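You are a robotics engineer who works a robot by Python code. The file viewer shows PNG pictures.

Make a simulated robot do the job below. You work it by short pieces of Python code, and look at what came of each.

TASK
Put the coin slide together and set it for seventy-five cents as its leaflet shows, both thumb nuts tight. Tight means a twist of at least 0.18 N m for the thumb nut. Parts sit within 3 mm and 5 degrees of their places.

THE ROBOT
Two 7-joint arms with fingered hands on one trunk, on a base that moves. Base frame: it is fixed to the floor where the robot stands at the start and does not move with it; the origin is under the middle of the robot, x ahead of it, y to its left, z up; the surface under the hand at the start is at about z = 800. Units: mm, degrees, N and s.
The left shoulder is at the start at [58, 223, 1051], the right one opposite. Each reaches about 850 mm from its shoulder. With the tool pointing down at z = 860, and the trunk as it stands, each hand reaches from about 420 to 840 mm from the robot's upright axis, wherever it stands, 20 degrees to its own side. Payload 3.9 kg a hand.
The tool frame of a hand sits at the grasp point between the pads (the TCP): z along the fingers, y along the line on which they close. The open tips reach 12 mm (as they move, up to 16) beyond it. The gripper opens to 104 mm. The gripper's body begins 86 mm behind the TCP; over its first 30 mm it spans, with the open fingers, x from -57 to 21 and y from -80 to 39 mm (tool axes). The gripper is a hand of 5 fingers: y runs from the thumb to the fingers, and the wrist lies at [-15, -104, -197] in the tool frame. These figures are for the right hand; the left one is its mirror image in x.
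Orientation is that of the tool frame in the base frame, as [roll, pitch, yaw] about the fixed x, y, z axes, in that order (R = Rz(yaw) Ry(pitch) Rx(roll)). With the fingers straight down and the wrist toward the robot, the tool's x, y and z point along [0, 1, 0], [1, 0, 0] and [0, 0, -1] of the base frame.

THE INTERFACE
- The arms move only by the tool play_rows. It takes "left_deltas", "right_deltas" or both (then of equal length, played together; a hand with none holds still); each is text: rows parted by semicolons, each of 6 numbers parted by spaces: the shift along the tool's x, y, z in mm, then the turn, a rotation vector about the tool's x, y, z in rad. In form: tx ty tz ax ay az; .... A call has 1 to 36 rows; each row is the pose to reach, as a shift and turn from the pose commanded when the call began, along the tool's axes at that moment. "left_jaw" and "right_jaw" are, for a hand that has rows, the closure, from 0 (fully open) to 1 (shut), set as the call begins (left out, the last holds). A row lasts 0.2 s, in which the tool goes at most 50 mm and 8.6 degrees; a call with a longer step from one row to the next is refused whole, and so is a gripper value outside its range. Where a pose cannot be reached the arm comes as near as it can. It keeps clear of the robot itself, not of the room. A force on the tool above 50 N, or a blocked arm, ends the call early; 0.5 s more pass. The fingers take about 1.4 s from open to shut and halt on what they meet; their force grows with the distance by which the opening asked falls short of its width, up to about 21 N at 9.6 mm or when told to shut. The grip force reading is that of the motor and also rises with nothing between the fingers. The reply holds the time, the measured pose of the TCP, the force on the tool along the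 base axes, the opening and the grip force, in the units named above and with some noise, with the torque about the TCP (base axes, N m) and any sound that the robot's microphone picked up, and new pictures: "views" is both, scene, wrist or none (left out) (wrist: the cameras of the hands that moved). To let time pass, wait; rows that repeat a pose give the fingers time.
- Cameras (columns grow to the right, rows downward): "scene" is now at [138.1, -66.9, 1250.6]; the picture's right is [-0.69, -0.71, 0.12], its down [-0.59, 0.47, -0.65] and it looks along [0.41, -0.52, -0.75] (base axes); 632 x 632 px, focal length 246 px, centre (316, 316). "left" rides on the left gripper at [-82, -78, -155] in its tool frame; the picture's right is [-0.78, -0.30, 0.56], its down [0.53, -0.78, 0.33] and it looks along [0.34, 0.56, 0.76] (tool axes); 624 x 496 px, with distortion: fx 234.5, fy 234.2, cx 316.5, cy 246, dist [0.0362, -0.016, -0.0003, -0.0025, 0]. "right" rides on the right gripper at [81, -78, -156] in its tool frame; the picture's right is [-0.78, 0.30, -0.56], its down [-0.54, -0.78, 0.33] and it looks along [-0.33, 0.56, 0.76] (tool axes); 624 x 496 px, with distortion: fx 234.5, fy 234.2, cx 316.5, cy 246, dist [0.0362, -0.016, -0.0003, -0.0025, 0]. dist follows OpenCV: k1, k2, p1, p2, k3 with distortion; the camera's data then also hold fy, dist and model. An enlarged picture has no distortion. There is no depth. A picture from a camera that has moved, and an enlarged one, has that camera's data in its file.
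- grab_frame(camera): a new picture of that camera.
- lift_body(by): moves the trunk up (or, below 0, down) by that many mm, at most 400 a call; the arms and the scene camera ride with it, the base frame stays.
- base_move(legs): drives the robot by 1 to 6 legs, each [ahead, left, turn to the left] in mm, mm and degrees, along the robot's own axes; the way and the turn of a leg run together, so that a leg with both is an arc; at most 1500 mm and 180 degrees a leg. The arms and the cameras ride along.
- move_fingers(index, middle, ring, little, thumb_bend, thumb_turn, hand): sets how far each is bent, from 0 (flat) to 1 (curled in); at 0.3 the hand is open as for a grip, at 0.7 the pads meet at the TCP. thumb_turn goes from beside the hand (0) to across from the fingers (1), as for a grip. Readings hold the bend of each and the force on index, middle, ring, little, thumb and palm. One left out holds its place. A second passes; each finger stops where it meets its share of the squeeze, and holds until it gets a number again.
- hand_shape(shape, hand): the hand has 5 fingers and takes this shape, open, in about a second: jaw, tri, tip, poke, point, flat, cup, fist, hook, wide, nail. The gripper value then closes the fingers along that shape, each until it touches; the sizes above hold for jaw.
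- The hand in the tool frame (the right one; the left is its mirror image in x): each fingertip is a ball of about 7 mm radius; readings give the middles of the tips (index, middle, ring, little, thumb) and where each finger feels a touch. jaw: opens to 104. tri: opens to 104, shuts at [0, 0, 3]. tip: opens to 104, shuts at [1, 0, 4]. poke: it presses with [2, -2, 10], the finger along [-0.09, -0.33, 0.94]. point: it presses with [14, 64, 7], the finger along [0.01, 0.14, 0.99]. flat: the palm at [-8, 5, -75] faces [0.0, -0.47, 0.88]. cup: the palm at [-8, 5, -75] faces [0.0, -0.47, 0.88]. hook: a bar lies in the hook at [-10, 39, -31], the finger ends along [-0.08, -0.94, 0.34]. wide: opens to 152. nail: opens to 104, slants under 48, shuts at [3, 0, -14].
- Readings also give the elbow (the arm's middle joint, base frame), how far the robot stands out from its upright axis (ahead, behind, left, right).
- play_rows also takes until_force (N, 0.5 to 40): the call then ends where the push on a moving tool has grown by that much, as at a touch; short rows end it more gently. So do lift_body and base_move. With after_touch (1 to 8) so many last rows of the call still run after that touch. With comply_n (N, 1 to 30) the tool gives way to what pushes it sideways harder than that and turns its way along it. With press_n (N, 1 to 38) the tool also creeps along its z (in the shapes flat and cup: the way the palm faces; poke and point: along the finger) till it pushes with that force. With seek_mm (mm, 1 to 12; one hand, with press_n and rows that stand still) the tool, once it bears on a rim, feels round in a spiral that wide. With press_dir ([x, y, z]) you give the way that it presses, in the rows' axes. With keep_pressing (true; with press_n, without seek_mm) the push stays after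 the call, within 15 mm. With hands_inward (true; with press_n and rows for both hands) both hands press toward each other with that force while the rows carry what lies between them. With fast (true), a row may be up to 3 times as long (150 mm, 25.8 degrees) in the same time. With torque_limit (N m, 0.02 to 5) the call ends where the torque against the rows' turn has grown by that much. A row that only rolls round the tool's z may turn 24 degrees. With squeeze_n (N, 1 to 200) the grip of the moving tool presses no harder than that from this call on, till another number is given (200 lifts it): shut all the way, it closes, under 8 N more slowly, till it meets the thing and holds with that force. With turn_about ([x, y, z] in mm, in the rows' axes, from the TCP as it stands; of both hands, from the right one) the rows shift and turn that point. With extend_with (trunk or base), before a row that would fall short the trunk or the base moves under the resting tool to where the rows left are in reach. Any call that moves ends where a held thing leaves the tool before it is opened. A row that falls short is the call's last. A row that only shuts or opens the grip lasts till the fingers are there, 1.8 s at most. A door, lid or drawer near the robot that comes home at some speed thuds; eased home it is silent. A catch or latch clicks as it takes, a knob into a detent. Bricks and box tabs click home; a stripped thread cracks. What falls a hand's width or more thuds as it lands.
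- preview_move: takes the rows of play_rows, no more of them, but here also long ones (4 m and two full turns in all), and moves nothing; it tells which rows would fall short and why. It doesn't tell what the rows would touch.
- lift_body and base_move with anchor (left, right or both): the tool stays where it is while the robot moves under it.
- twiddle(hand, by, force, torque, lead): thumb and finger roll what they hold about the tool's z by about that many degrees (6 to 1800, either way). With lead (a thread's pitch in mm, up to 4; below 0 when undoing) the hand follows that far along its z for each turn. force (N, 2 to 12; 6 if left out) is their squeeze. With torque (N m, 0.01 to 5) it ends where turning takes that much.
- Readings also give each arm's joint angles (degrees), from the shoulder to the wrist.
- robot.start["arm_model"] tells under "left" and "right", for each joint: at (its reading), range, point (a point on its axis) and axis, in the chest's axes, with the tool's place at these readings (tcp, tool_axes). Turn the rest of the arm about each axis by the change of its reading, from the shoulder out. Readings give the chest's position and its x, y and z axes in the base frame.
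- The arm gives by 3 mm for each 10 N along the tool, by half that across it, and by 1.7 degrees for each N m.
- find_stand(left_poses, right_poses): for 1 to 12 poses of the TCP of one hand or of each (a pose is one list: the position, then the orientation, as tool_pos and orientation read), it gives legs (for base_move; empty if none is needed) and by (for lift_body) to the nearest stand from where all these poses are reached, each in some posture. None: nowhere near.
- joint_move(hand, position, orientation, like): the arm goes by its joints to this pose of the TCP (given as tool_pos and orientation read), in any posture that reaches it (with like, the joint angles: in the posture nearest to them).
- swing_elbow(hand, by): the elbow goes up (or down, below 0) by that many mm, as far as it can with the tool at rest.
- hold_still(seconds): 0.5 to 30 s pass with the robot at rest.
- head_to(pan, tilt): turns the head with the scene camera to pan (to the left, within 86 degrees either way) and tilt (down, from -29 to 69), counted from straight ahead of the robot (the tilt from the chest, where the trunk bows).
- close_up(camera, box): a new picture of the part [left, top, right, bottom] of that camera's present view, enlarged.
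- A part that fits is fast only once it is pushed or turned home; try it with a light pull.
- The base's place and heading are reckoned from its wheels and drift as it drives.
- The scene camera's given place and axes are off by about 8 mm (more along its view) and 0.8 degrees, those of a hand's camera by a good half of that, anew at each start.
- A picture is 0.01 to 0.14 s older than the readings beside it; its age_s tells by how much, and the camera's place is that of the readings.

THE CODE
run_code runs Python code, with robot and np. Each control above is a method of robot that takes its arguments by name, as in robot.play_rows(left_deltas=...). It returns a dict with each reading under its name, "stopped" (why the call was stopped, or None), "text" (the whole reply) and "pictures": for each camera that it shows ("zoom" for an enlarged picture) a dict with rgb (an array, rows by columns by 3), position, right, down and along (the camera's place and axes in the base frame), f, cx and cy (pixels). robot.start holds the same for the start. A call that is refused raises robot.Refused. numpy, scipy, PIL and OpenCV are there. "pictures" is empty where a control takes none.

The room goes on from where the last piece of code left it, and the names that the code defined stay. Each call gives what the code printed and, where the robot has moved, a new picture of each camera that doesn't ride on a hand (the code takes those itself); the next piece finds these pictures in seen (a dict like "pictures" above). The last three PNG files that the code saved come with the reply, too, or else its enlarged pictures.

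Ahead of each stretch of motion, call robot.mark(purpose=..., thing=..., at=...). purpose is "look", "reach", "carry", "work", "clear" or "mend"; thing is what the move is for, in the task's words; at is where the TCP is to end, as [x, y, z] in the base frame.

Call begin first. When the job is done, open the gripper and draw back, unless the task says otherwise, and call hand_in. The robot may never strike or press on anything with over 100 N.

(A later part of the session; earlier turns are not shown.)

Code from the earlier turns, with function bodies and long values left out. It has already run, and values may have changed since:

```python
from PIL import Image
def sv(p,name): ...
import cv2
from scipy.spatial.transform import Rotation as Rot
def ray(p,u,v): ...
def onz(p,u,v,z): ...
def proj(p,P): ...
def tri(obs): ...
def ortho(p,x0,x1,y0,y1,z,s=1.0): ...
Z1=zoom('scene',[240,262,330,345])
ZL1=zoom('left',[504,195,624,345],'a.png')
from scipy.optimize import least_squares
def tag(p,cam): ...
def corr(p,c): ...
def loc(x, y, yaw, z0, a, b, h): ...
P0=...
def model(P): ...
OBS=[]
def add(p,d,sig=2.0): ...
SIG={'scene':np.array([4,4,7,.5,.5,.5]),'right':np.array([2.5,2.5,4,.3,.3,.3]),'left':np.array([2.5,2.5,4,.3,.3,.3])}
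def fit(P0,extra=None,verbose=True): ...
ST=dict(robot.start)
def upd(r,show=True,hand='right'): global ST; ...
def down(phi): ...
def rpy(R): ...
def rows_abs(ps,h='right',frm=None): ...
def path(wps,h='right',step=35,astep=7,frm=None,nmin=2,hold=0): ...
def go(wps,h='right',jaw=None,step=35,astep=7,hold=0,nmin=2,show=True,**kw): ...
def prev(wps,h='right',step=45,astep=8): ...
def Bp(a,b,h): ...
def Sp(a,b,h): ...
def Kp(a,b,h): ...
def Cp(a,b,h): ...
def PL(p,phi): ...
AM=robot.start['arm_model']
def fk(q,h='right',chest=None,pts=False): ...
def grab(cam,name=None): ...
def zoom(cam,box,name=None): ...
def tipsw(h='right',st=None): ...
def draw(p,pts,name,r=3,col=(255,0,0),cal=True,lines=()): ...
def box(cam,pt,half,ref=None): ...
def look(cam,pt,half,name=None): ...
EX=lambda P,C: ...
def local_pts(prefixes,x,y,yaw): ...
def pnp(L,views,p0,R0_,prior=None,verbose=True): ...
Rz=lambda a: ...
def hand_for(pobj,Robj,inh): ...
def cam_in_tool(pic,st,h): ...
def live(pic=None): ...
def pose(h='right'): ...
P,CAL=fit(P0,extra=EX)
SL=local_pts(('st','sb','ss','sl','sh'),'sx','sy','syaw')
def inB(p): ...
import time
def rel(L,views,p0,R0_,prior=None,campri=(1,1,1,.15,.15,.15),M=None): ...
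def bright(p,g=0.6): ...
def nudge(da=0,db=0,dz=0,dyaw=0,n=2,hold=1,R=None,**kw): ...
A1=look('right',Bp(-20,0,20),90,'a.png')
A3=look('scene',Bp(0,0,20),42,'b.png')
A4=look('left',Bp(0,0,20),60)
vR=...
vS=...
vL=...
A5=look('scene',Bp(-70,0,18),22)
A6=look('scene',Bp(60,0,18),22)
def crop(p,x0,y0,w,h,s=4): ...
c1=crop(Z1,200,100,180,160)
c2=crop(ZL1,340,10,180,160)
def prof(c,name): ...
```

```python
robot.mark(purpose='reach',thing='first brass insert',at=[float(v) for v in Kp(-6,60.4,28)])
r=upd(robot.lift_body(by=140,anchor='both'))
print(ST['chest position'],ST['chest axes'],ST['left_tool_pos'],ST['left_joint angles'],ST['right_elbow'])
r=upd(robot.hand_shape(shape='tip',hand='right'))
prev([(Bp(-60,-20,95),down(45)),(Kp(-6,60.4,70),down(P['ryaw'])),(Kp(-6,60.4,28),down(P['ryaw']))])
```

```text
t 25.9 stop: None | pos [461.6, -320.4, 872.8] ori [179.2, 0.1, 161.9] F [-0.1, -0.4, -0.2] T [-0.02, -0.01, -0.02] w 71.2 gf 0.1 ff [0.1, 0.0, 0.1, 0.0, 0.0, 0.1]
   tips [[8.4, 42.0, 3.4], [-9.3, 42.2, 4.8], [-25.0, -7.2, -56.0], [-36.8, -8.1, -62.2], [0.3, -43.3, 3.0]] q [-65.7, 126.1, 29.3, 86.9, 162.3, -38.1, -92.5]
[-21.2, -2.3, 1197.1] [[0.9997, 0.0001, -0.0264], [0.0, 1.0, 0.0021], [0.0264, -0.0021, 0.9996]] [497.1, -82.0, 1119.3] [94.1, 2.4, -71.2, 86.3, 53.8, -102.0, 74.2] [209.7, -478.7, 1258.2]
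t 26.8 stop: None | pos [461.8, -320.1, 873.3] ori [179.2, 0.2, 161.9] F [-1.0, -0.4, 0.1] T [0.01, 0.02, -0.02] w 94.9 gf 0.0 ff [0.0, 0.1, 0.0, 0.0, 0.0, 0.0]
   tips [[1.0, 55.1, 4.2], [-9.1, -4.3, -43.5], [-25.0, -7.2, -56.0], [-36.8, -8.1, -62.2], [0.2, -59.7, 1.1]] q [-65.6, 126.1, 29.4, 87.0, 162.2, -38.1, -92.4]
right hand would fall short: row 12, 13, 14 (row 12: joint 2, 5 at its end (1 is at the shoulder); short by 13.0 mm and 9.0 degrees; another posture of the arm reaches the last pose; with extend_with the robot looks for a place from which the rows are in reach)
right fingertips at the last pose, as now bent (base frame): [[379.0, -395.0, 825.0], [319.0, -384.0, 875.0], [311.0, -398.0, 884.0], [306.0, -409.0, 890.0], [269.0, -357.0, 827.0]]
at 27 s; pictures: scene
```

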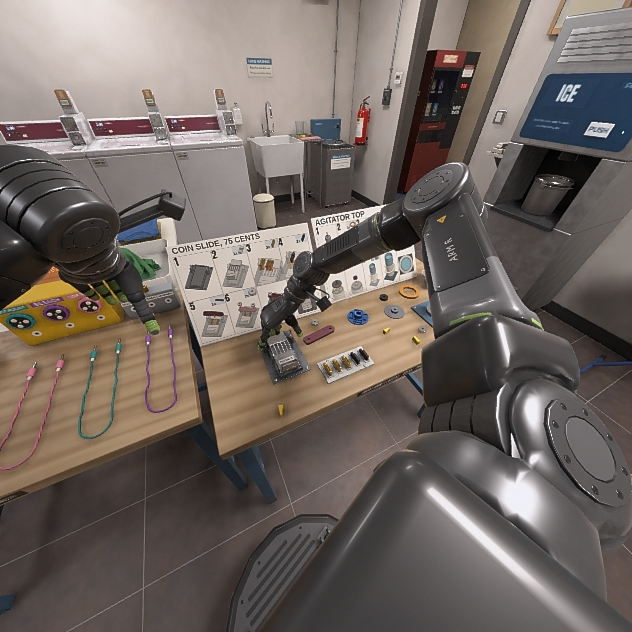

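```python
LIM=np.array(AM['right']['range'])
def ik(p,R,q0,w=0.0,qref=None,h='right'):
    qref=np.array(q0 if qref is None else qref,float)
    def res(q):
        t,A=fk(q,h); e=(Rot.from_matrix(A)*R.inv()).as_rotvec()
        return np.r_[t-p,np.degrees(e)*3,w*(q-qref)]
    s=least_squares(res,np.clip(q0,LIM[:,0]+.1,LIM[:,1]-.1),bounds=(LIM[:,0],LIM[:,1]),max_nfev=60)
    return s.x,np.linalg.norm(s.fun[:6])
rng=np.random.default_rng(0)
def family(p,R,n=30):
    out=[]
    for i in range(n):
        q,e=ik(p,R,rng.uniform(LIM[:,0],LIM[:,1]),w=0.002)
        if e<1:
            mg=np.min(np.minimum(q-LIM[:,0],LIM[:,1]-q)); out.append((q,mg,fk(q,pts=True)[2][3]))
    out.sort(key=lambda o:(o[0][5]>0,o[0][0]))
    for q,mg,el in out: print(np.round(q),'margin %.0f'%mg,'elbow',np.round(el))
print(fk(ST['right_joint angles'])[0])
print('rack'); family(Kp(-6,60.4,28),down(-19))
print('base'); family(Bp(4,0,45),down(-19))
```

```text
[ 460.85 -318.12  875.93]
rack
[-55. 100.  12. 131.  15. -53. 104.] margin 11 elbow [  77. -545. 1213.]
[-26.  68.  -0. 131.  22. -64.  67.] margin 13 elbow [ -22. -527. 1079.]
[-20.  34.  14. 131.  20. -78.  31.] margin 13 elbow [ -62. -411.  939.]
[-14.  18.  21. 131.  16. -83.  13.] margin 13 elbow [ -47. -329.  893.]
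[ 12. -20.  49. 131.  -1. -91. -36.] margin 3 elbow [  87. -123.  892.]
[ 30.  87. -68. 131.  18. -56.  91.] margin 13 elbow [  40. -550. 1171.]
[  90.   87. -129.  131.   17.  -55.   95.] margin 13 elbow [  50. -549. 1183.]
[  95.   87. -134.  131.   17.  -55.   95.] margin 13 elbow [  51. -549. 1185.]
[  96.  -17.  135.  131.  -22.  -69. -121.] margin 6 elbow [ 336. -142. 1206.]
[ 107.   -3.  147.  131.  -21.  -62. -140.] margin 0 elbow [ 338. -216. 1268.]
[  31.   88.  -69.  131. -162.   56.  -89.] margin 2 elbow [  40. -550. 1172.]
[  40.   88.  -78.  131. -162.   56.  -88.] margin 2 elbow [  42. -550. 1173.]
[  83.   87. -122.  131. -163.   56.  -86.] margin 1 elbow [  48. -549. 1181.]
[ 91. -21. 130. 131. 158.  72.  66.] margin 2 elbow [ 328. -119. 1180.]
[104.  -7. 144. 131. 158.  64.  45.] margin 3 elbow [ 340. -196. 1254.]
base
[-59. 147.  10. 111.  28. -36. 137.] margin 0 elbow [ 269. -399. 1314.]
[-59. 147.  10. 111.  28. -36. 137.] margin 0 elbow [ 269. -399. 1314.]
[ 15.   6.  11. 111.  -2. -88.   7.] margin 27 elbow [ 114. -260.  885.]
[ 28. -23.  39. 111. -21. -82. -26.] margin 0 elbow [ 171. -107.  931.]
[ 32.  57. -43. 111.  28. -74.  63.] margin 33 elbow [ 127. -489. 1039.]
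[ 36.  59. -49. 111.  29. -73.  66.] margin 33 elbow [ 131. -495. 1053.]
[ 48.  63. -66. 111.  32. -69.  73.] margin 33 elbow [ 145. -506. 1089.]
[ 55.  64. -74. 111.  33. -67.  76.] margin 33 elbow [ 151. -509. 1105.]
[  76.   64. -100.  111.   35.  -61.   85.] margin 33 elbow [ 171. -510. 1150.]
[  84.   63. -111.  111.   35.  -59.   89.] margin 33 elbow [ 180. -507. 1170.]
[  98.   60. -128.  111.   36.  -54.   97.] margin 19 elbow [ 197. -498. 1204.]
[ 102.   58. -134.  111.   36.  -52.  100.] margin 13 elbow [ 205. -492. 1218.]
[ 102.   58. -134.  111.   36.  -52.  100.] margin 13 elbow [ 205. -492. 1218.]
[ 107.   55. -141.  111.   36.  -50.  105.] margin 6 elbow [ 214. -483. 1235.]
[ 107.  -23.  141.  111.  -32.  -39. -107.] margin 0 elbow [ 317. -107. 1264.]
[ 107.  -23.  142.  111.  -31.  -39. -108.] margin 0 elbow [ 318. -109. 1266.]
[ 110.   52. -147.  111.   36.  -48.  109.] margin 0 elbow [ 223. -474. 1250.]
[ 28. -23.  39. 111. 159.  82. 154.] margin 0 elbow [ 171. -107.  931.]
[  53.   64.  -72.  111. -148.   67. -104.] margin 16 elbow [ 149. -508. 1100.]
[  91.   62. -119.  111. -144.   57.  -87.] margin 20 elbow [ 187. -504. 1185.]
[ 105.   56. -138.  111. -144.   51.  -78.] margin 9 elbow [ 209. -488. 1226.]
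[111. -19. 147. 111. 151.  36.  64.] margin 0 elbow [ 320. -129. 1283.]
[111. -19. 147. 111. 151.  36.  64.] margin 0 elbow [ 320. -129. 1283.]
at 27 s; pictures: none, as the robot has not moved
```

```python
tgt=(Kp(-6,60.4,75),down(P['ryaw']))
for wps in ([(Bp(-10,0,100),down(30)),(Bp(-40,-20,100),down(-19)),tgt],[(Bp(-10,-30,120),down(45)),(Bp(-60,-60,120),down(0)),tgt],[(Bp(-60,0,100),down(71)),(Kp(-6,60,100),down(50)),tgt]):
    prev(wps)
q0=np.array(ST['right_joint angles'])
for ref in ([-26,75,0,131,22,-64,67],[-45,95,10,131,22,-58,90]):
    q1,e=ik(*tgt,ref,w=0.01); print(q1,e)
    for s in np.linspace(0,1,9):
        t,A,J=fk(q0+(q1-q0)*s,pts=True); print(np.round(t),np.round(rpy(Rot.from_matrix(A))),'elbow',np.round(J[3]))
```

```text
right hand would fall short: row 9, 10, 11, 12, 13, 14, 15, 16 (row 9: joint 2, 5 at its end (1 is at the shoulder); short by 1.0 mm and 3.0 degrees; another posture of the arm reaches the last pose; with extend_with the robot looks for a place from which the rows are in reach)
right fingertips at the last pose, as now bent (base frame): [[379.0, -395.0, 872.0], [319.0, -384.0, 922.0], [311.0, -398.0, 931.0], [306.0, -409.0, 937.0], [269.0, -357.0, 874.0]]
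right hand would fall short: row 11, 12, 13 (row 11: joint 2, 5 at its end (1 is at the shoulder); short by 30.0 mm and 8.0 degrees; another posture of the arm reaches the last pose; with extend_with the robot looks for a place from which the rows are in reach)
right fingertips at the last pose, as now bent (base frame): [[379.0, -395.0, 872.0], [319.0, -384.0, 922.0], [311.0, -398.0, 931.0], [306.0, -409.0, 937.0], [269.0, -357.0, 874.0]]
right hand would fall short: row 14, 15 (row 14: joint 2, 5 at its end (1 is at the shoulder); short by 2.0 mm and 3.0 degrees; another posture of the arm reaches the last pose; with extend_with the robot looks for a place from which the rows are in reach)
right fingertips at the last pose, as now bent (base frame): [[379.0, -395.0, 872.0], [319.0, -384.0, 922.0], [311.0, -398.0, 931.0], [306.0, -409.0, 937.0], [269.0, -357.0, 874.0]]
[-31.83  72.2   11.77 135.69  29.65 -68.03  66.83] 0.001820844848226244
[ 461. -318.  876.] [179.   0. 162.] elbow [ 210. -482. 1259.]
[ 403. -348.  870.] [-173.   -8.  156.] elbow [ 176. -504. 1258.]
[ 351. -372.  863.] [-165.  -12.  147.] elbow [ 141. -522. 1251.]
[ 311. -390.  856.] [-157.  -12.  136.] elbow [ 107. -536. 1238.]
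[ 285. -402.  848.] [-151.   -8.  125.] elbow [  75. -545. 1220.]
[ 274. -406.  842.] [-151.   -2.  114.] elbow [  45. -550. 1197.]
[ 279. -402.  841.] [-156.    4.  101.] elbow [  19. -550. 1169.]
[ 298. -392.  850.] [-167.    5.   86.] elbow [  -2. -545. 1139.]
[ 328. -378.  875.] [180.   0.  71.] elbow [ -19. -536. 1105.]
[-46.19  83.05  20.14 135.69  28.51 -62.18  78.39] 0.0030527518900548066
[ 461. -318.  876.] [179.   0. 162.] elbow [ 210. -482. 1259.]
[ 403. -339.  864.] [-173.   -9.  155.] elbow [ 184. -500. 1256.]
[ 353. -358.  855.] [-164.  -13.  146.] elbow [ 157. -515. 1250.]
[ 315. -375.  847.] [-155.  -13.  135.] elbow [ 131. -528. 1241.]
[ 291. -387.  841.] [-150.   -8.  124.] elbow [ 104. -538. 1230.]
[ 281. -394.  837.] [-149.   -1.  112.] elbow [  78. -545. 1216.]
[ 285. -395.  838.] [-155.    5.  100.] elbow [  52. -549. 1200.]
[ 302. -389.  849.] [-166.    6.   85.] elbow [  28. -551. 1181.]
[ 328. -378.  875.] [180.   0.  71.] elbow [   6. -549. 1161.]
at 31 s; pictures: scene
```

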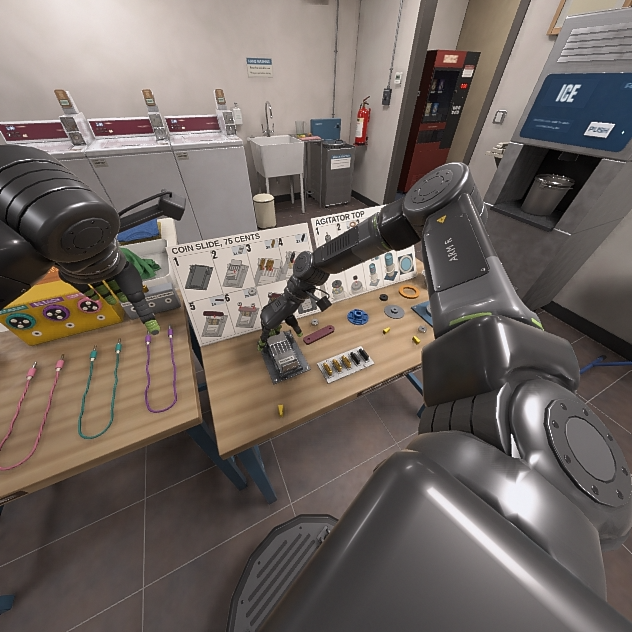

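```python
r=go([(Bp(-50,-10,125),down(62))],jaw=0.58,step=30)
q0=np.array(ST['right_joint angles'])
tgt=(Kp(-6,60.4,80),down(P['ryaw']))
q1,e=ik(*tgt,[-15,75,-15,133,22,-64,70],w=0.01); print(q1,e)
for s in np.linspace(0,1,9):
    t,A,J=fk(q0+(q1-q0)*s,pts=True); tp=t+(A@np.array(ST['right_fingertips']).T).T
    print(np.round(t),np.round(rpy(Rot.from_matrix(A))),'elbow',np.round(J[3]),'low tip',tp[:,2].min().round())
```

```text
t 34.3 stop: None | pos [416.7, -317.5, 924.0] ori [-179.7, -0.4, 152.1] F [0.0, 0.0, 0.1] T [0.01, 0.03, 0.0] w 44.9 gf 5.9 ff [0.1, 0.0, 0.0, 0.0, 0.0, 0.0]
   tips [[0.1, 28.2, 4.7], [-9.3, -4.4, -48.4], [-25.0, -7.2, -56.0], [-36.8, -8.1, -62.2], [0.1, -30.3, 2.4]] q [-45.8, 118.1, 18.6, 104.4, 145.3, -31.5, -67.7]
    ["right joints allow a turn about the tool's z of: [50.0, -110.0]"]
[-30.64  70.39  12.62 136.08  30.62 -69.74  64.51] 0.004168548151670574
[ 416. -317.  925.] [-180.   -0.  152.] elbow [ 148. -509. 1291.] low tip 920.0
[ 373. -328.  910.] [-175.   -6.  147.] elbow [ 123. -524. 1274.] low tip 903.0
[ 338. -339.  896.] [-169.   -9.  141.] elbow [  98. -536. 1254.] low tip 886.0
[ 312. -350.  882.] [-164.   -9.  132.] elbow [  74. -545. 1231.] low tip 870.0
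[ 296. -359.  871.] [-160.   -7.  123.] elbow [  51. -549. 1207.] low tip 857.0
[ 291. -366.  862.] [-160.   -3.  112.] elbow [  30. -551. 1181.] low tip 848.0
[ 296. -371.  860.] [-163.    1.  100.] elbow [  10. -548. 1154.] low tip 847.0
[ 309. -374.  865.] [-170.    3.   86.] elbow [  -7. -543. 1125.] low tip 855.0
[ 328. -378.  880.] [-180.    0.   71.] elbow [ -22. -533. 1097.] low tip 876.0
at 34 s; pictures: scene
```

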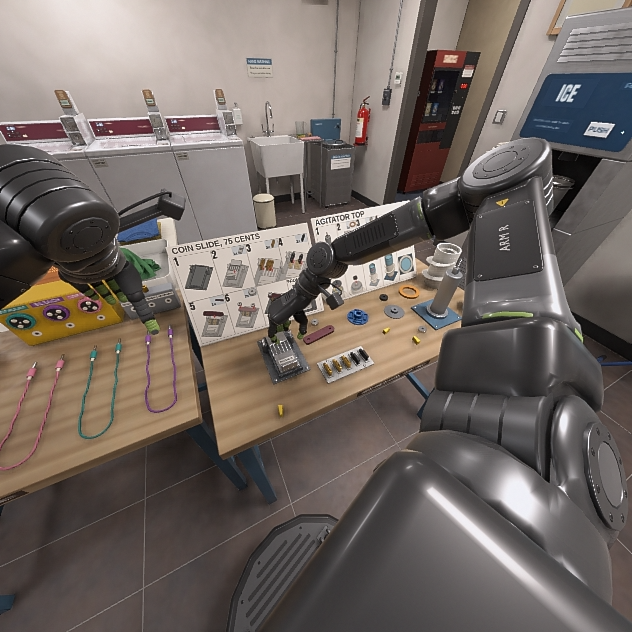

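```python
tgt=(Kp(-6,60.4,92),down(P['ryaw']))
q1,e=ik(*tgt,[-15,75,-15,133,22,-64,70],w=0.01); print(q1)
r=upd(robot.joint_move(hand='right',position=[float(v) for v in tgt[0]],orientation=[float(v) for v in rpy(tgt[1])],like=[float(v) for v in q1]))
print(tgt[0],pose()[0],ST['right_elbow'],ST['chest position'])
R3=grab('right','a.png')
A1=look('right',Kp(0,20,20),90,'b.png')
A4=look('left',Bp(10,0,24),40,'c.png')
```

```text
[ -5.17  99.06 -25.31 137.1   28.73 -55.63  92.29]
t 38.0 stop: None | pos [327.3, -378.2, 891.2] ori [-180.0, 0.1, 70.9] F [-0.5, 0.4, 0.7] T [0.01, 0.0, 0.0] w 44.2 gf 0.1 ff [0.1, 0.1, 0.1, 0.0, 0.0, 0.0]
   tips [[0.6, 28.6, 3.9], [-8.0, -4.4, -46.9], [-25.0, -6.9, -55.2], [-36.8, -8.1, -62.2], [0.1, -30.3, 2.4]] q [-4.8, 98.3, -25.2, 137.4, 28.9, -56.9, 91.7]
[ 327.54 -377.52  892.22] [ 328.21 -378.41  892.35] [37.1, -547.9, 1235.8] [-22.4, -2.9, 1197.5]
at 38 s; pictures: scene, a.png, b.png, c.png
```

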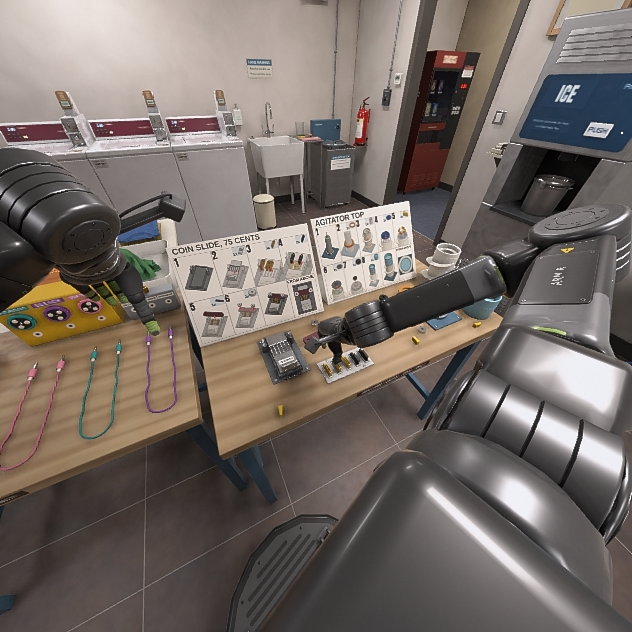

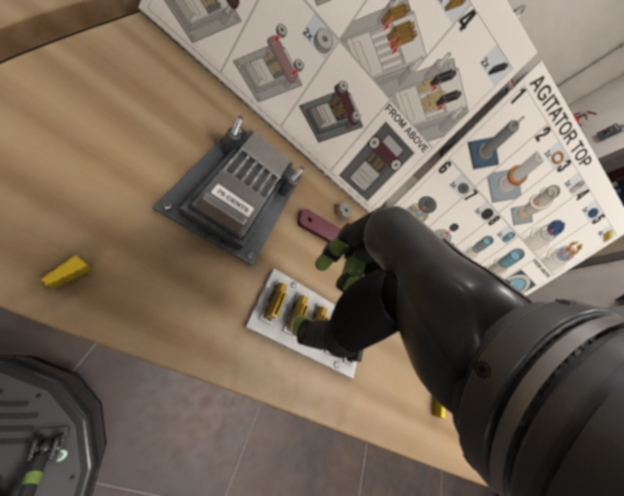

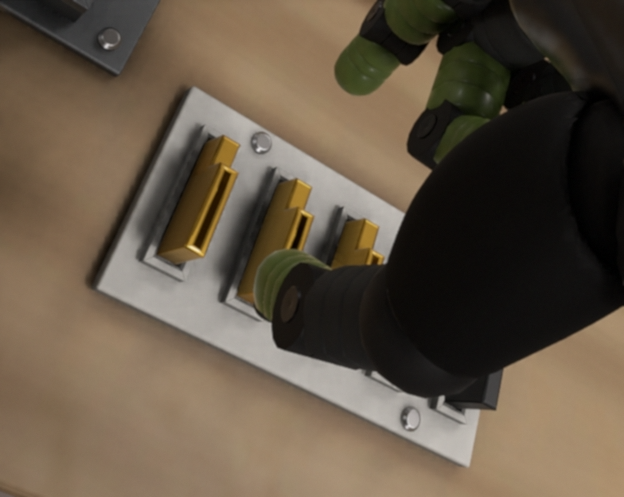

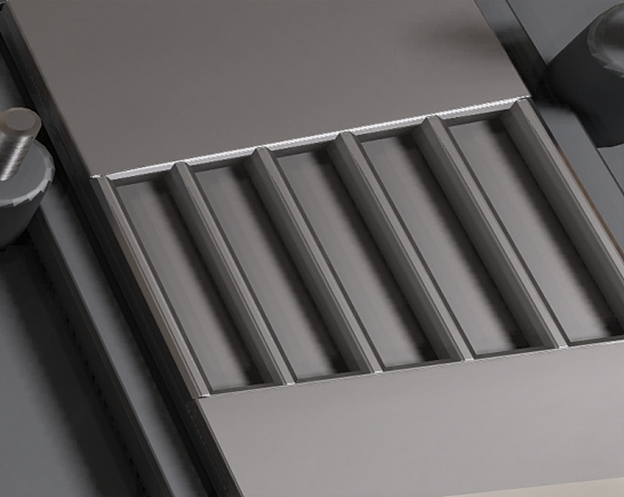

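```python
add(A1,dict(rpFL=(193,86),rpNL=(96,287),rpNR=(470,466),i0NL=(186,249),i0NR=(204,257),i0FL=(219,164),i0FR=(237,171),t0FL=(223,135),t0FR=(240,143),t1FL=(294,178),t1FR=(311,186),i1FR=(314,216),t2FL=(362,218),t2FR=(379,226),bsNR=(109,38),bpNR=(117,74),i4NR=(497,409)),2)
zoom('right',[340,110,430,210],'a.png')
A2=zoom('right',[145,105,315,270],'b.png')
LS=A4
def orthoB(p,a0,a1,b0,b1,h,s=8,cal=True,F=None):
    F=F or Bp
    q=corr(p,CAL[p['cam']]) if cal else p
    aa=np.arange(a1,a0,-1/s); bb=np.arange(b1,b0,-1/s)
    A,B=np.meshgrid(aa,bb,indexing='ij')
    o=F(0,0,h); ea=F(1,0,h)-o; eb=F(0,1,h)-o
    pts=o+A.reshape(-1,1)*ea+B.reshape(-1,1)*eb
    uv=proj(q,pts).reshape(A.shape+(2,)).astype(np.float32)
    im=cv2.remap(bright(p,0.7)['rgb'],uv[...,0],uv[...,1],cv2.INTER_CUBIC)
    for a in range(int(np.ceil(a0/5))*5,int(a1)+1,5):
        y=int(round((a1-a)*s)); cv2.line(im,(0,y),(12,y),(255,0,0),1); cv2.putText(im,str(a),(14,y+4),0,0.35,(255,255,0),1)
    for b in range(int(np.ceil(b0/5))*5,int(b1)+1,5):
        x=int(round((b1-b)*s)); cv2.line(im,(x,0),(x,12),(255,0,0),1); cv2.putText(im,str(b),(x-8,24),0,0.35,(255,255,0),1)
    return im
Image.fromarray(orthoB(LS,-20,40,-35,35,24.5,10)).save('c.png')
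```

```text
at 38 s; pictures: a.png, b.png, c.png
```

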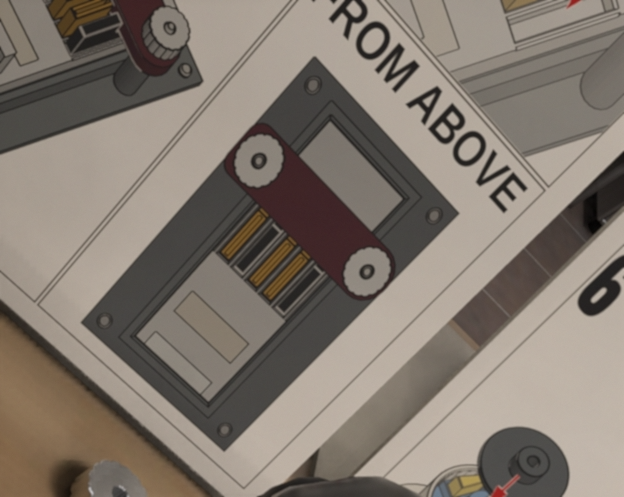

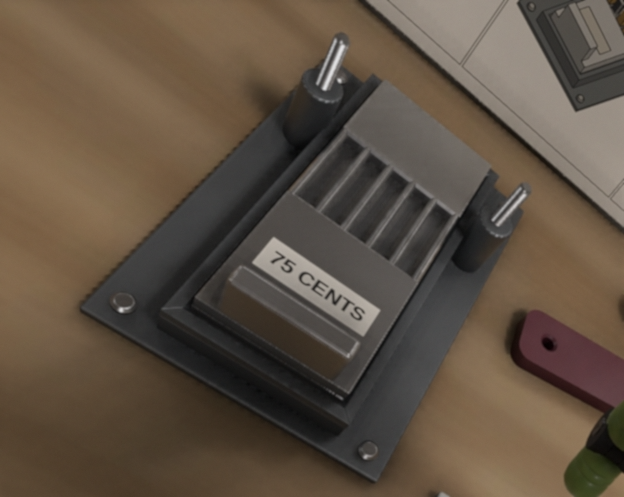

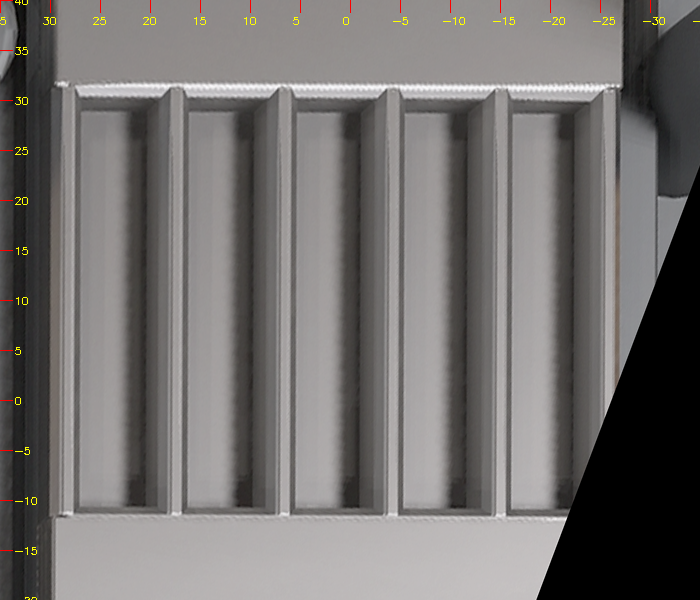

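```python
add(A2,dict(bpNL=(80,308),bpNR=(376,482),bsNL=(123,302),bsNR=(368,450),studL=(342,38),studR=(525,188),holeL=(549,344),brNL=(162,310),brNR=(347,425),bpFR=(523,209)),2)
# the slide in the base gives further static points
P0.update(pa=0,pb=0,ph=15.3,pyaw=0)
_model0=model
def model(P):
    m=_model0(P)
    Q=dict(P); o=loc(P['bx'],P['by'],P['byaw'],P['z0'],P.get('pa',0),P.get('pb',0),P.get('ph',15.3))
    Q.update(sx=o[0],sy=o[1],z0=o[2],syaw=P['byaw']+P.get('pyaw',0))
    for k,v in _model0(Q).items():
        if k[:2] in ('st','sb','ss','sl','sh') and not k.startswith('stud'): m['p'+k]=v
    return m
add(A2,dict(pslNL=(251,262),pslFL=(273,236),pslFR=(381,309),pslNR=(364,336),pssNL=(291,187),pssNR=(414,276),pssFL=(346,127),pssFR=(460,216),pstFL=(385,80),pstFR=(491,168),pstNL=(193,297),pstNR=(349,393)),2)
for v in (vR,vS,vL):
    add(v[0],v[1],2.5); add(v[0],{'p'+k:u for k,u in v[2].items()},2.5)
def gkey(p): return (p['cam'],)+tuple(np.round(p['position'],1))
def fit2(Pi,Ci,extra=None,verbose=True):
    keys=list(P0); G=sorted({gkey(o[0]) for o in OBS}); gi={g:i for i,g in enumerate(G)}
    byp={}
    for p,k,uv,s in OBS: byp.setdefault(id(p),[p,[],[],[]]); e=byp[id(p)]; e[1].append(k); e[2].append(uv); e[3].append(s)
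    n=len(keys); GS=np.array([.7,.7,.7,.1,.1,.1])
    def unpack(x): return dict(zip(keys,x[:n])),{c:x[n+6*i:n+6*i+6] for i,c in enumerate(SIG)},x[n+18:].reshape(-1,6)
    def res(x,full=False):
        P,C,D=unpack(x); m=model(P); r=[]; info=[]
        for p,ks,uv,s in byp.values():
            q=corr(p,C[p['cam']]+D[gi[gkey(p)]])
            e=proj(q,[m[k] for k in ks])-np.array(uv); r.append((e/np.array(s)[:,None]).ravel())
            if full: info+=[(p['cam'],k,np.round(ee,1).tolist()) for k,ee,ss in zip(ks,e,s) if np.linalg.norm(ee)/ss>2.2]
        if full: return info,np.sqrt(np.mean(np.concatenate(r)**2))
        r+=[C[c]/SIG[c] for c in SIG]+[(D/GS).ravel(),[(P[k]-P0[k])/100 for k in keys]]
        if extra: r.append(extra(P,C))
        return np.concatenate(r)
    x0=np.r_[[Pi.get(k,P0[k]) for k in keys],np.concatenate([Ci[c] for c in SIG]),np.zeros(6*len(G))]
    s=least_squares(res,x0,loss='soft_l1',f_scale=2,max_nfev=15)
    P,C,D=unpack(s.x); sd=np.sqrt(np.diag(np.linalg.inv(s.jac.T@s.jac)))
    if verbose:
        print(' '.join('%s=%.1f(%.1f)'%(k,P[k],e) for k,e in zip(keys,sd))); print(C); print(res(s.x,True))
    return P,C
EX=lambda P,C:[(P['z0']-800.3)/0.5,(P['b_h']-3)/0.5]
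t=time.time(); P,CAL=fit2(P,CAL,extra=EX); print(time.time()-t)
```

```text
z0=800.2(0.5) bx=467.9(0.8) by=-325.7(0.8) byaw=-19.2(0.2) b_L=83.6(0.3) b_W=55.5(0.2) b_h=2.4(0.5) b_sa=75.1(0.3) b_sb=47.0(0.2) b_sh=4.5(0.6) b_ua=33.9(0.4) b_ub=42.0(0.2) b_uh=58.3(0.7) b_rL=76.4(0.3) b_rW=34.6(0.2) b_rh=16.4(0.6) sx=463.4(0.8) sy=-167.9(0.7) syaw=-40.8(0.2) s_L=70.0(0.3) s_W=28.3(0.1) s_h=9.3(0.5) s_f=31.7(0.3) s_n=-11.4(0.2) s_lf=-32.9(0.2) s_ln=-47.0(0.3) s_lw=22.1(0.1) s_hf=-61.9(0.3) s_hn=-69.2(0.3) s_hw=21.2(0.1) s_hh=28.4(0.6) rx=313.2(0.9) ry=-436.4(0.9) ryaw=-19.1(0.2) r_L=35.7(0.3) r_W=76.0(0.4) r_h=3.9(0.9) r_p=30.2(0.1) i_n=-19.8(0.3) i_f=7.7(0.3) i_t=20.1(0.4) i_w=3.3(0.1) i_h=26.4(0.8) i_th=17.4(0.9) cx=445.6(1.1) cy=-462.1(1.1) cyaw=-10.8(0.4) c_h=8.8(1.1) n1x=493.0(2.0) n1y=-487.2(2.3) n2x=222.7(1.7) n2y=-717.6(3.4) n_h=12.8(2.4) pa=-0.3(0.3) pb=-0.2(0.2) ph=15.6(0.6) pyaw=-0.2(0.2)
{'scene': array([-1.14, -1.06, 13.39, -0.34, -0.24,  0.33]), 'right': array([ 0.23, -1.6 , -7.72,  0.14,  0.11, -0.  ]), 'left': array([-1.11,  0.03,  1.58, -0.25, -0.32,  0.13])}
([('left', 'brFR', [-3.1, 3.7]), ('right', 'studL', [1.8, -4.5]), ('right', 'brFR', [3.4, 0.3]), ('scene', 'sbNL', [4.8, 2.9]), ('right', 'pssNR', [3.5, 6.4])], np.float64(0.555929926207376))
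2.985349416732788
at 38 s; pictures: none, as the robot has not moved
```

```python
CMD=(np.array(tgt[0]),tgt[1])
def mv(wps,jaw=None,step=35,astep=7,hold=0,nmin=2,show=True,**kw):
    global CMD
    ps=path(wps,'right',step,astep,frm=CMD,nmin=nmin,hold=hold)
    a={'right_deltas':rows_abs(ps,frm=CMD)}
    if jaw is not None: a['right_jaw']=jaw
    r=upd(robot.play_rows(**a,**kw),show)
    pm=(np.array(r['right_tool_pos'])+pose()[0])/2
    if r['stopped'] or 'press_n' in kw:
        pts=np.array([CMD[0]]+[p for p,_ in ps]); 
        dense=np.concatenate([np.linspace(pts[i],pts[i+1],20) for i in range(len(pts)-1)])
        c=dense[np.argmin(np.linalg.norm(dense-pm,axis=1))].copy()
        if 'press_n' in kw: c=pts[-1].copy(); c[2]=pm[2]
        CMD=(c,ps[-1][1])
    else: CMD=(ps[-1][0],ps[-1][1])
    print('   cmd',CMD[0],'meas-cmd',pm-CMD[0])
    return r
def tilt(phi,th): return down(phi)*Rot.from_euler('x',th,degrees=True)
Ri=tilt(P['ryaw'],-3)
def tcp_for(mid,R,off=(0.4,-0.8,3.4)): return np.array(mid)-R.apply(off)
g=tcp_for(Kp(-6.05,2*P['r_p'],25.2),Ri); print(g)
r=mv([(g+[0,0,14],Ri)],jaw=0.66,step=18)
A1=look('right',Kp(0,2*P['r_p'],26),55,'a.png')
draw(A1,list(tipsw()[[0,4]])+[v for k,v in model(P).items() if k[:2] in('i0','t0','i1','t1')],'a.png')
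A3=look('scene',Kp(0,2*P['r_p'],26),30,'b.png')
```

```text
[ 327.6  -378.03  828.87]
t 39.4 stop: None | pos [325.4, -377.6, 843.5] ori [177.4, 0.0, 70.8] F [0.6, -0.8, -0.8] T [0.0, 0.0, 0.04] w 33.3 gf 0.1 ff [0.0, 0.0, 0.0, 0.0, 0.0, 0.0]
   tips [[-0.2, 23.6, 3.6], [-8.0, -4.4, -46.9], [-25.0, -6.9, -55.2], [-36.5, -7.6, -61.8], [0.3, -24.4, 2.4]] q [-8.1, 88.3, -29.1, 133.7, 14.9, -58.3, 92.6]
    ["right joints allow a turn about the tool's z of: [60.0, -340.0]"]
   cmd [ 327.6  -378.03  842.87] meas-cmd [-1.39 -0.57  0.24]
at 39 s; pictures: scene, a.png, b.png
```

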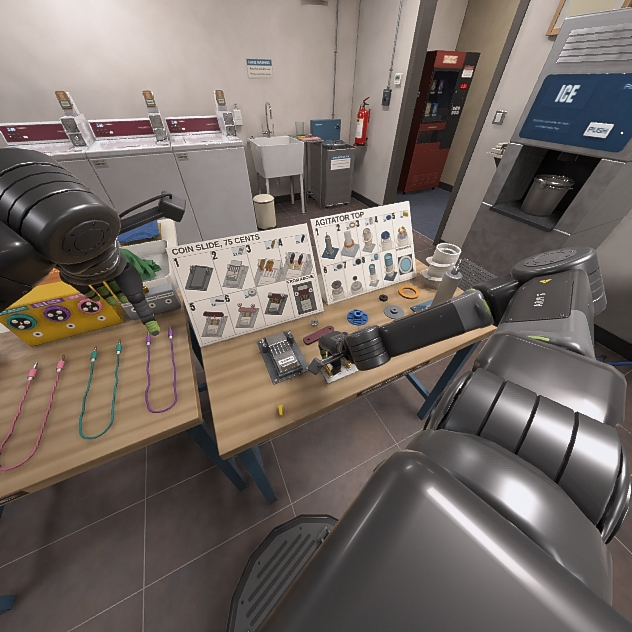

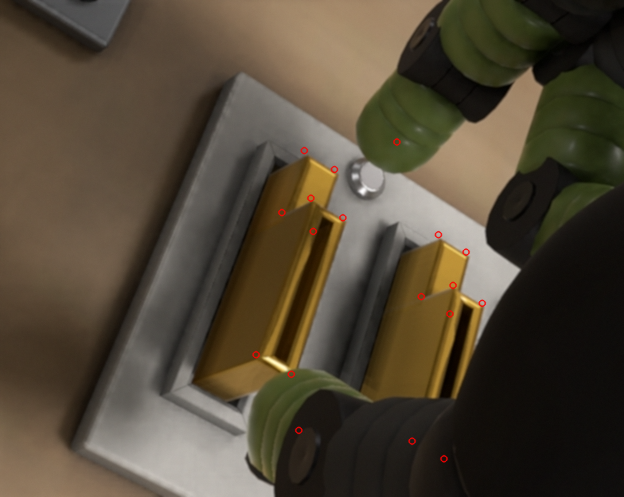

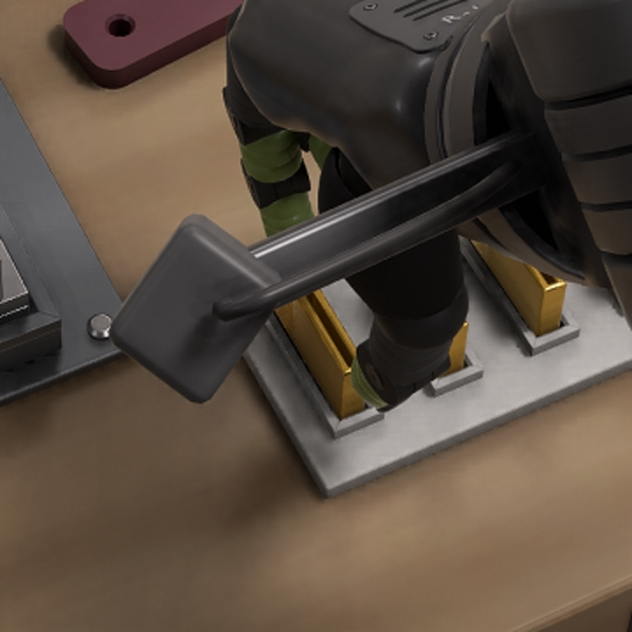

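```python
def handfix(pic,d,sig=2.5,M=None,verbose=True):
    m=M or model(P); q0=corr(pic,CAL['right']); p0,R0_=live(pic)
    def cam(x):
        q=dict(q0); D=Rot.from_rotvec(np.radians(x[3:]))
        q['position']=p0+x[:3]+D.apply(q0['position']-p0)
        for k in ('right','down','along'): q[k]=D.apply(q0[k])
        return q
    def res(x):
        return np.r_[(proj(cam(x),[m[k] for k in d])-np.array(list(d.values()))).ravel()/sig,x[:2]/1.5,x[2]/0.7,x[3:]/0.15]
    s=least_squares(res,np.zeros(6),loss='soft_l1',f_scale=2)
    p=p0+s.x[:3]; R=Rot.from_rotvec(np.radians(s.x[3:]))*R0_
    if verbose: print('hand',p,rpy(R),'fix',s.x,'rms',np.sqrt(np.mean(s.fun**2)).round(2),'actual-cmd',p-CMD[0])
    return p,R,cam(s.x)
d=dict(t0FL=(308,156),t0FR=(338,174),i0FL=(316,202),i0FR=(345,219),i0NL=(261,355),i0NR=(292,373),t1FL=(441,239),t1FR=(468,256),i1FL=(457,290),i1FR=(483,305),rpFL=(240,73),rpNL=(78,445),bpNR=(105,49))
p,R,q=handfix(A1,d)
def inK(p): return Rz(-P['ryaw']).apply(np.array(p)-Kp(0,0,0))
print(inK(p+R.apply([[0.3,23.6,3.9],[0.2,-24.4,2.5]])),2*P['r_p'])
```

```text
hand [ 327.4  -378.75  843.07] [177.18   0.11  70.76] fix [ 0.38  0.84  0.35  0.01 -0.06  0.09] rms 0.78 actual-cmd [-0.2  -0.72  0.2 ]
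[[ 18.38  59.39  40.1 ]
 [-29.63  59.43  39.14]] 60.310250248289876
at 39 s; pictures: none, as the robot has not moved
```

```python
def dK(a,b,h): return Rz(P['ryaw']).apply([a,b,h])
c=CMD[0]+dK(-0.3,0.9,0)
r=mv([(c+[0,0,-6],Ri),(c+[0,0,-14.6],Ri)],step=3,until_force=2.5,hold=1)
A1=look('right',Kp(0,2*P['r_p'],26),55)
draw(A1,list(tipsw()[[0,4]])+[v for k,v in model(P).items() if k[:2] in('i0','t0','i1','t1')],'a.png')
A3=look('scene',Kp(0,2*P['r_p'],26),25,'b.png')
```

```text
t 41.2 stop: None | pos [326.2, -377.6, 830.0] ori [177.3, 0.0, 70.8] F [0.1, -0.6, 0.9] T [-0.04, -0.01, 0.0] w 33.6 gf 0.1 ff [0.4, 0.0, 0.1, 0.0, 0.0, 0.0]
   tips [[-0.1, 25.2, 3.8], [-8.0, -4.4, -46.9], [-25.0, -6.9, -55.2], [-36.5, -7.6, -61.8], [0.3, -24.4, 2.4]] q [-8.4, 85.3, -29.8, 132.0, 12.9, -58.3, 91.3]
    ["right joints allow a turn about the tool's z of: [60.0, -330.0]"]
   cmd [ 327.61 -377.08  828.27] meas-cmd [-0.93 -0.93  1.17]
at 41 s; pictures: scene, a.png, b.png
```

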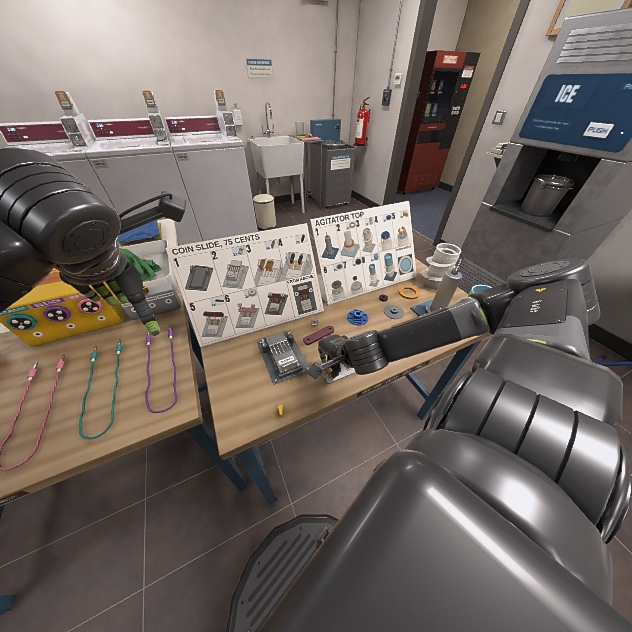

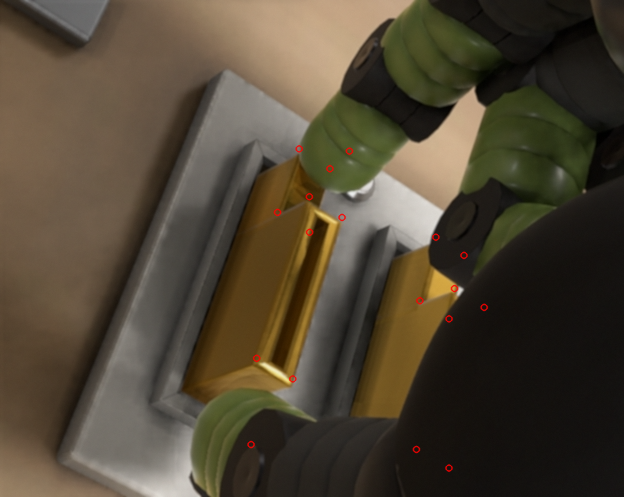

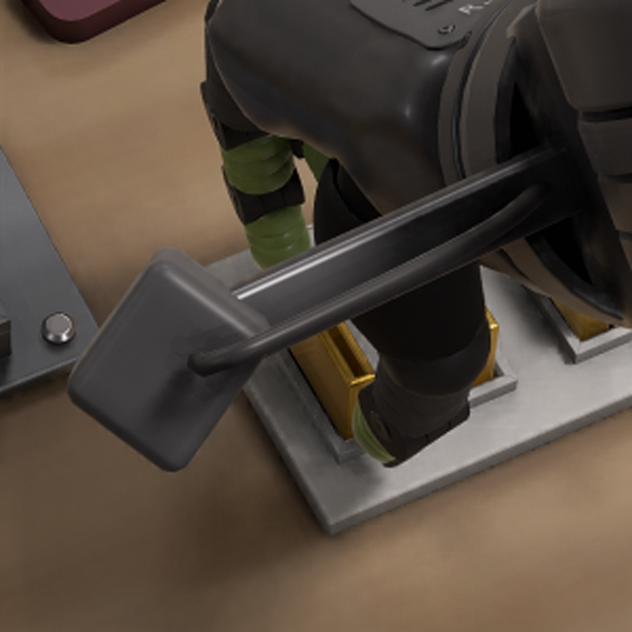

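```python
c=CMD[0]+[0,0,0.4]
r=mv([(c,Ri)],jaw=1.0,squeeze_n=10)
A1=look('right',Kp(0,2*P['r_p'],26),55,'a.png')
IBOX=box('right',Kp(0,2*P['r_p'],22),52); print(IBOX)
```

```text
t 42.5 stop: None | pos [327.3, -377.7, 830.4] ori [176.9, -0.1, 70.8] F [-1.1, 0.3, 4.0] T [-0.05, -0.08, -0.03] w 24.6 gf 10.3 ff [12.5, 0.0, 0.1, 0.0, 8.3, 0.1]
   tips [[0.9, 18.0, 3.9], [-9.7, -4.4, -54.0], [-25.1, -6.7, -61.3], [-35.9, -7.7, -66.9], [0.2, -20.2, 2.7]] q [-8.6, 85.7, -29.8, 132.2, 12.4, -58.1, 92.0]
    ["right joints allow a turn about the tool's z of: [60.0, -330.0]"]
   cmd [ 327.61 -377.08  828.67] meas-cmd [-0.07 -0.93  2.05]
[259, 246, 363, 329]
at 43 s; pictures: scene, a.png
```

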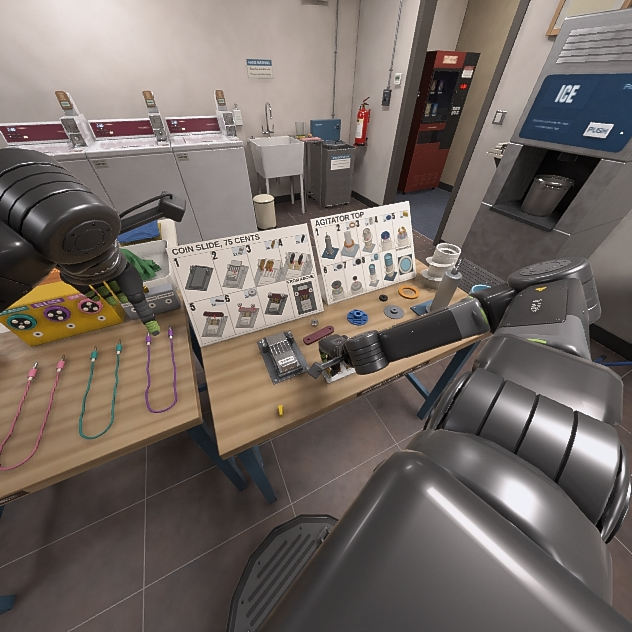

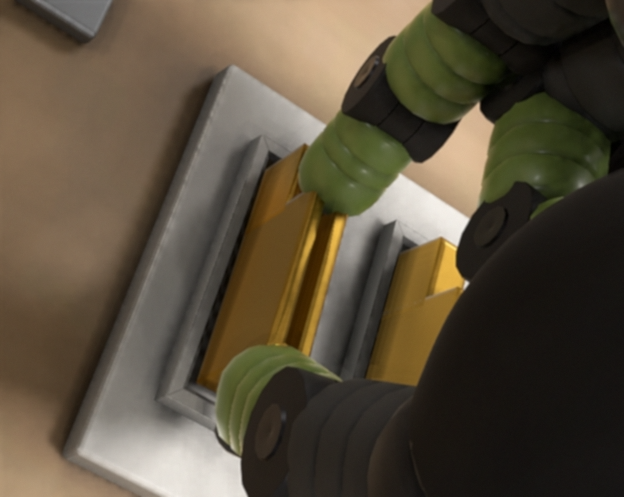

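```python
def dB(a,b,h): return Rz(P['byaw']).apply([a,b,h])
def slot(i,h=0): return Bp(P['pa']+10.1,P['pb']+(2-i)*10.8,h)
Rb=tilt(P['byaw'],-3)
# TCP relative to the insert's bottom middle, as gripped
grip=pose()[0]-Kp(0.15,2*P['r_p'],P['r_h']); print(grip)
hov=slot(0,24.9+8)+grip
robot.mark(purpose='carry',thing='first brass insert',at=[float(v) for v in slot(0,20)+grip])
c=CMD[0]
r=mv([(c+[0,0,12],Ri),(c+[0,0,32],Ri),((c+hov)/2*[1,1,0]+[0,0,882],Rb),(hov+[0,0,13],Rb),(hov,Rb)],step=22,hold=1)
A1=zoom('right',IBOX,'a.png')
A4=look('left',slot(0,35),40,'b.png')
A3=look('scene',slot(0,35),26,'c.png')
```

```text
[-5.22  1.16 26.88]
t 45.5 stop: None | pos [477.6, -306.2, 860.4] ori [177.2, 0.0, 70.9] F [0.1, 0.1, -0.6] T [-0.01, 0.0, -0.02] w 24.4 gf 9.9 ff [8.4, 0.0, 0.1, 0.0, 8.1, 0.0]
   tips [[0.9, 18.0, 3.9], [-8.8, -2.2, -58.5], [-25.2, -5.2, -64.5], [-36.9, -5.2, -70.8], [0.2, -20.2, 2.7]] q [26.3, 48.8, -33.6, 113.4, 21.1, -81.1, 58.4]
    ["right joints allow a turn about the tool's z of: [50.0, -220.0]"]
   cmd [ 478.99 -307.55  860.02] meas-cmd [-1.45  0.48  0.11]
at 45 s; pictures: scene, a.png, b.png, c.png
```

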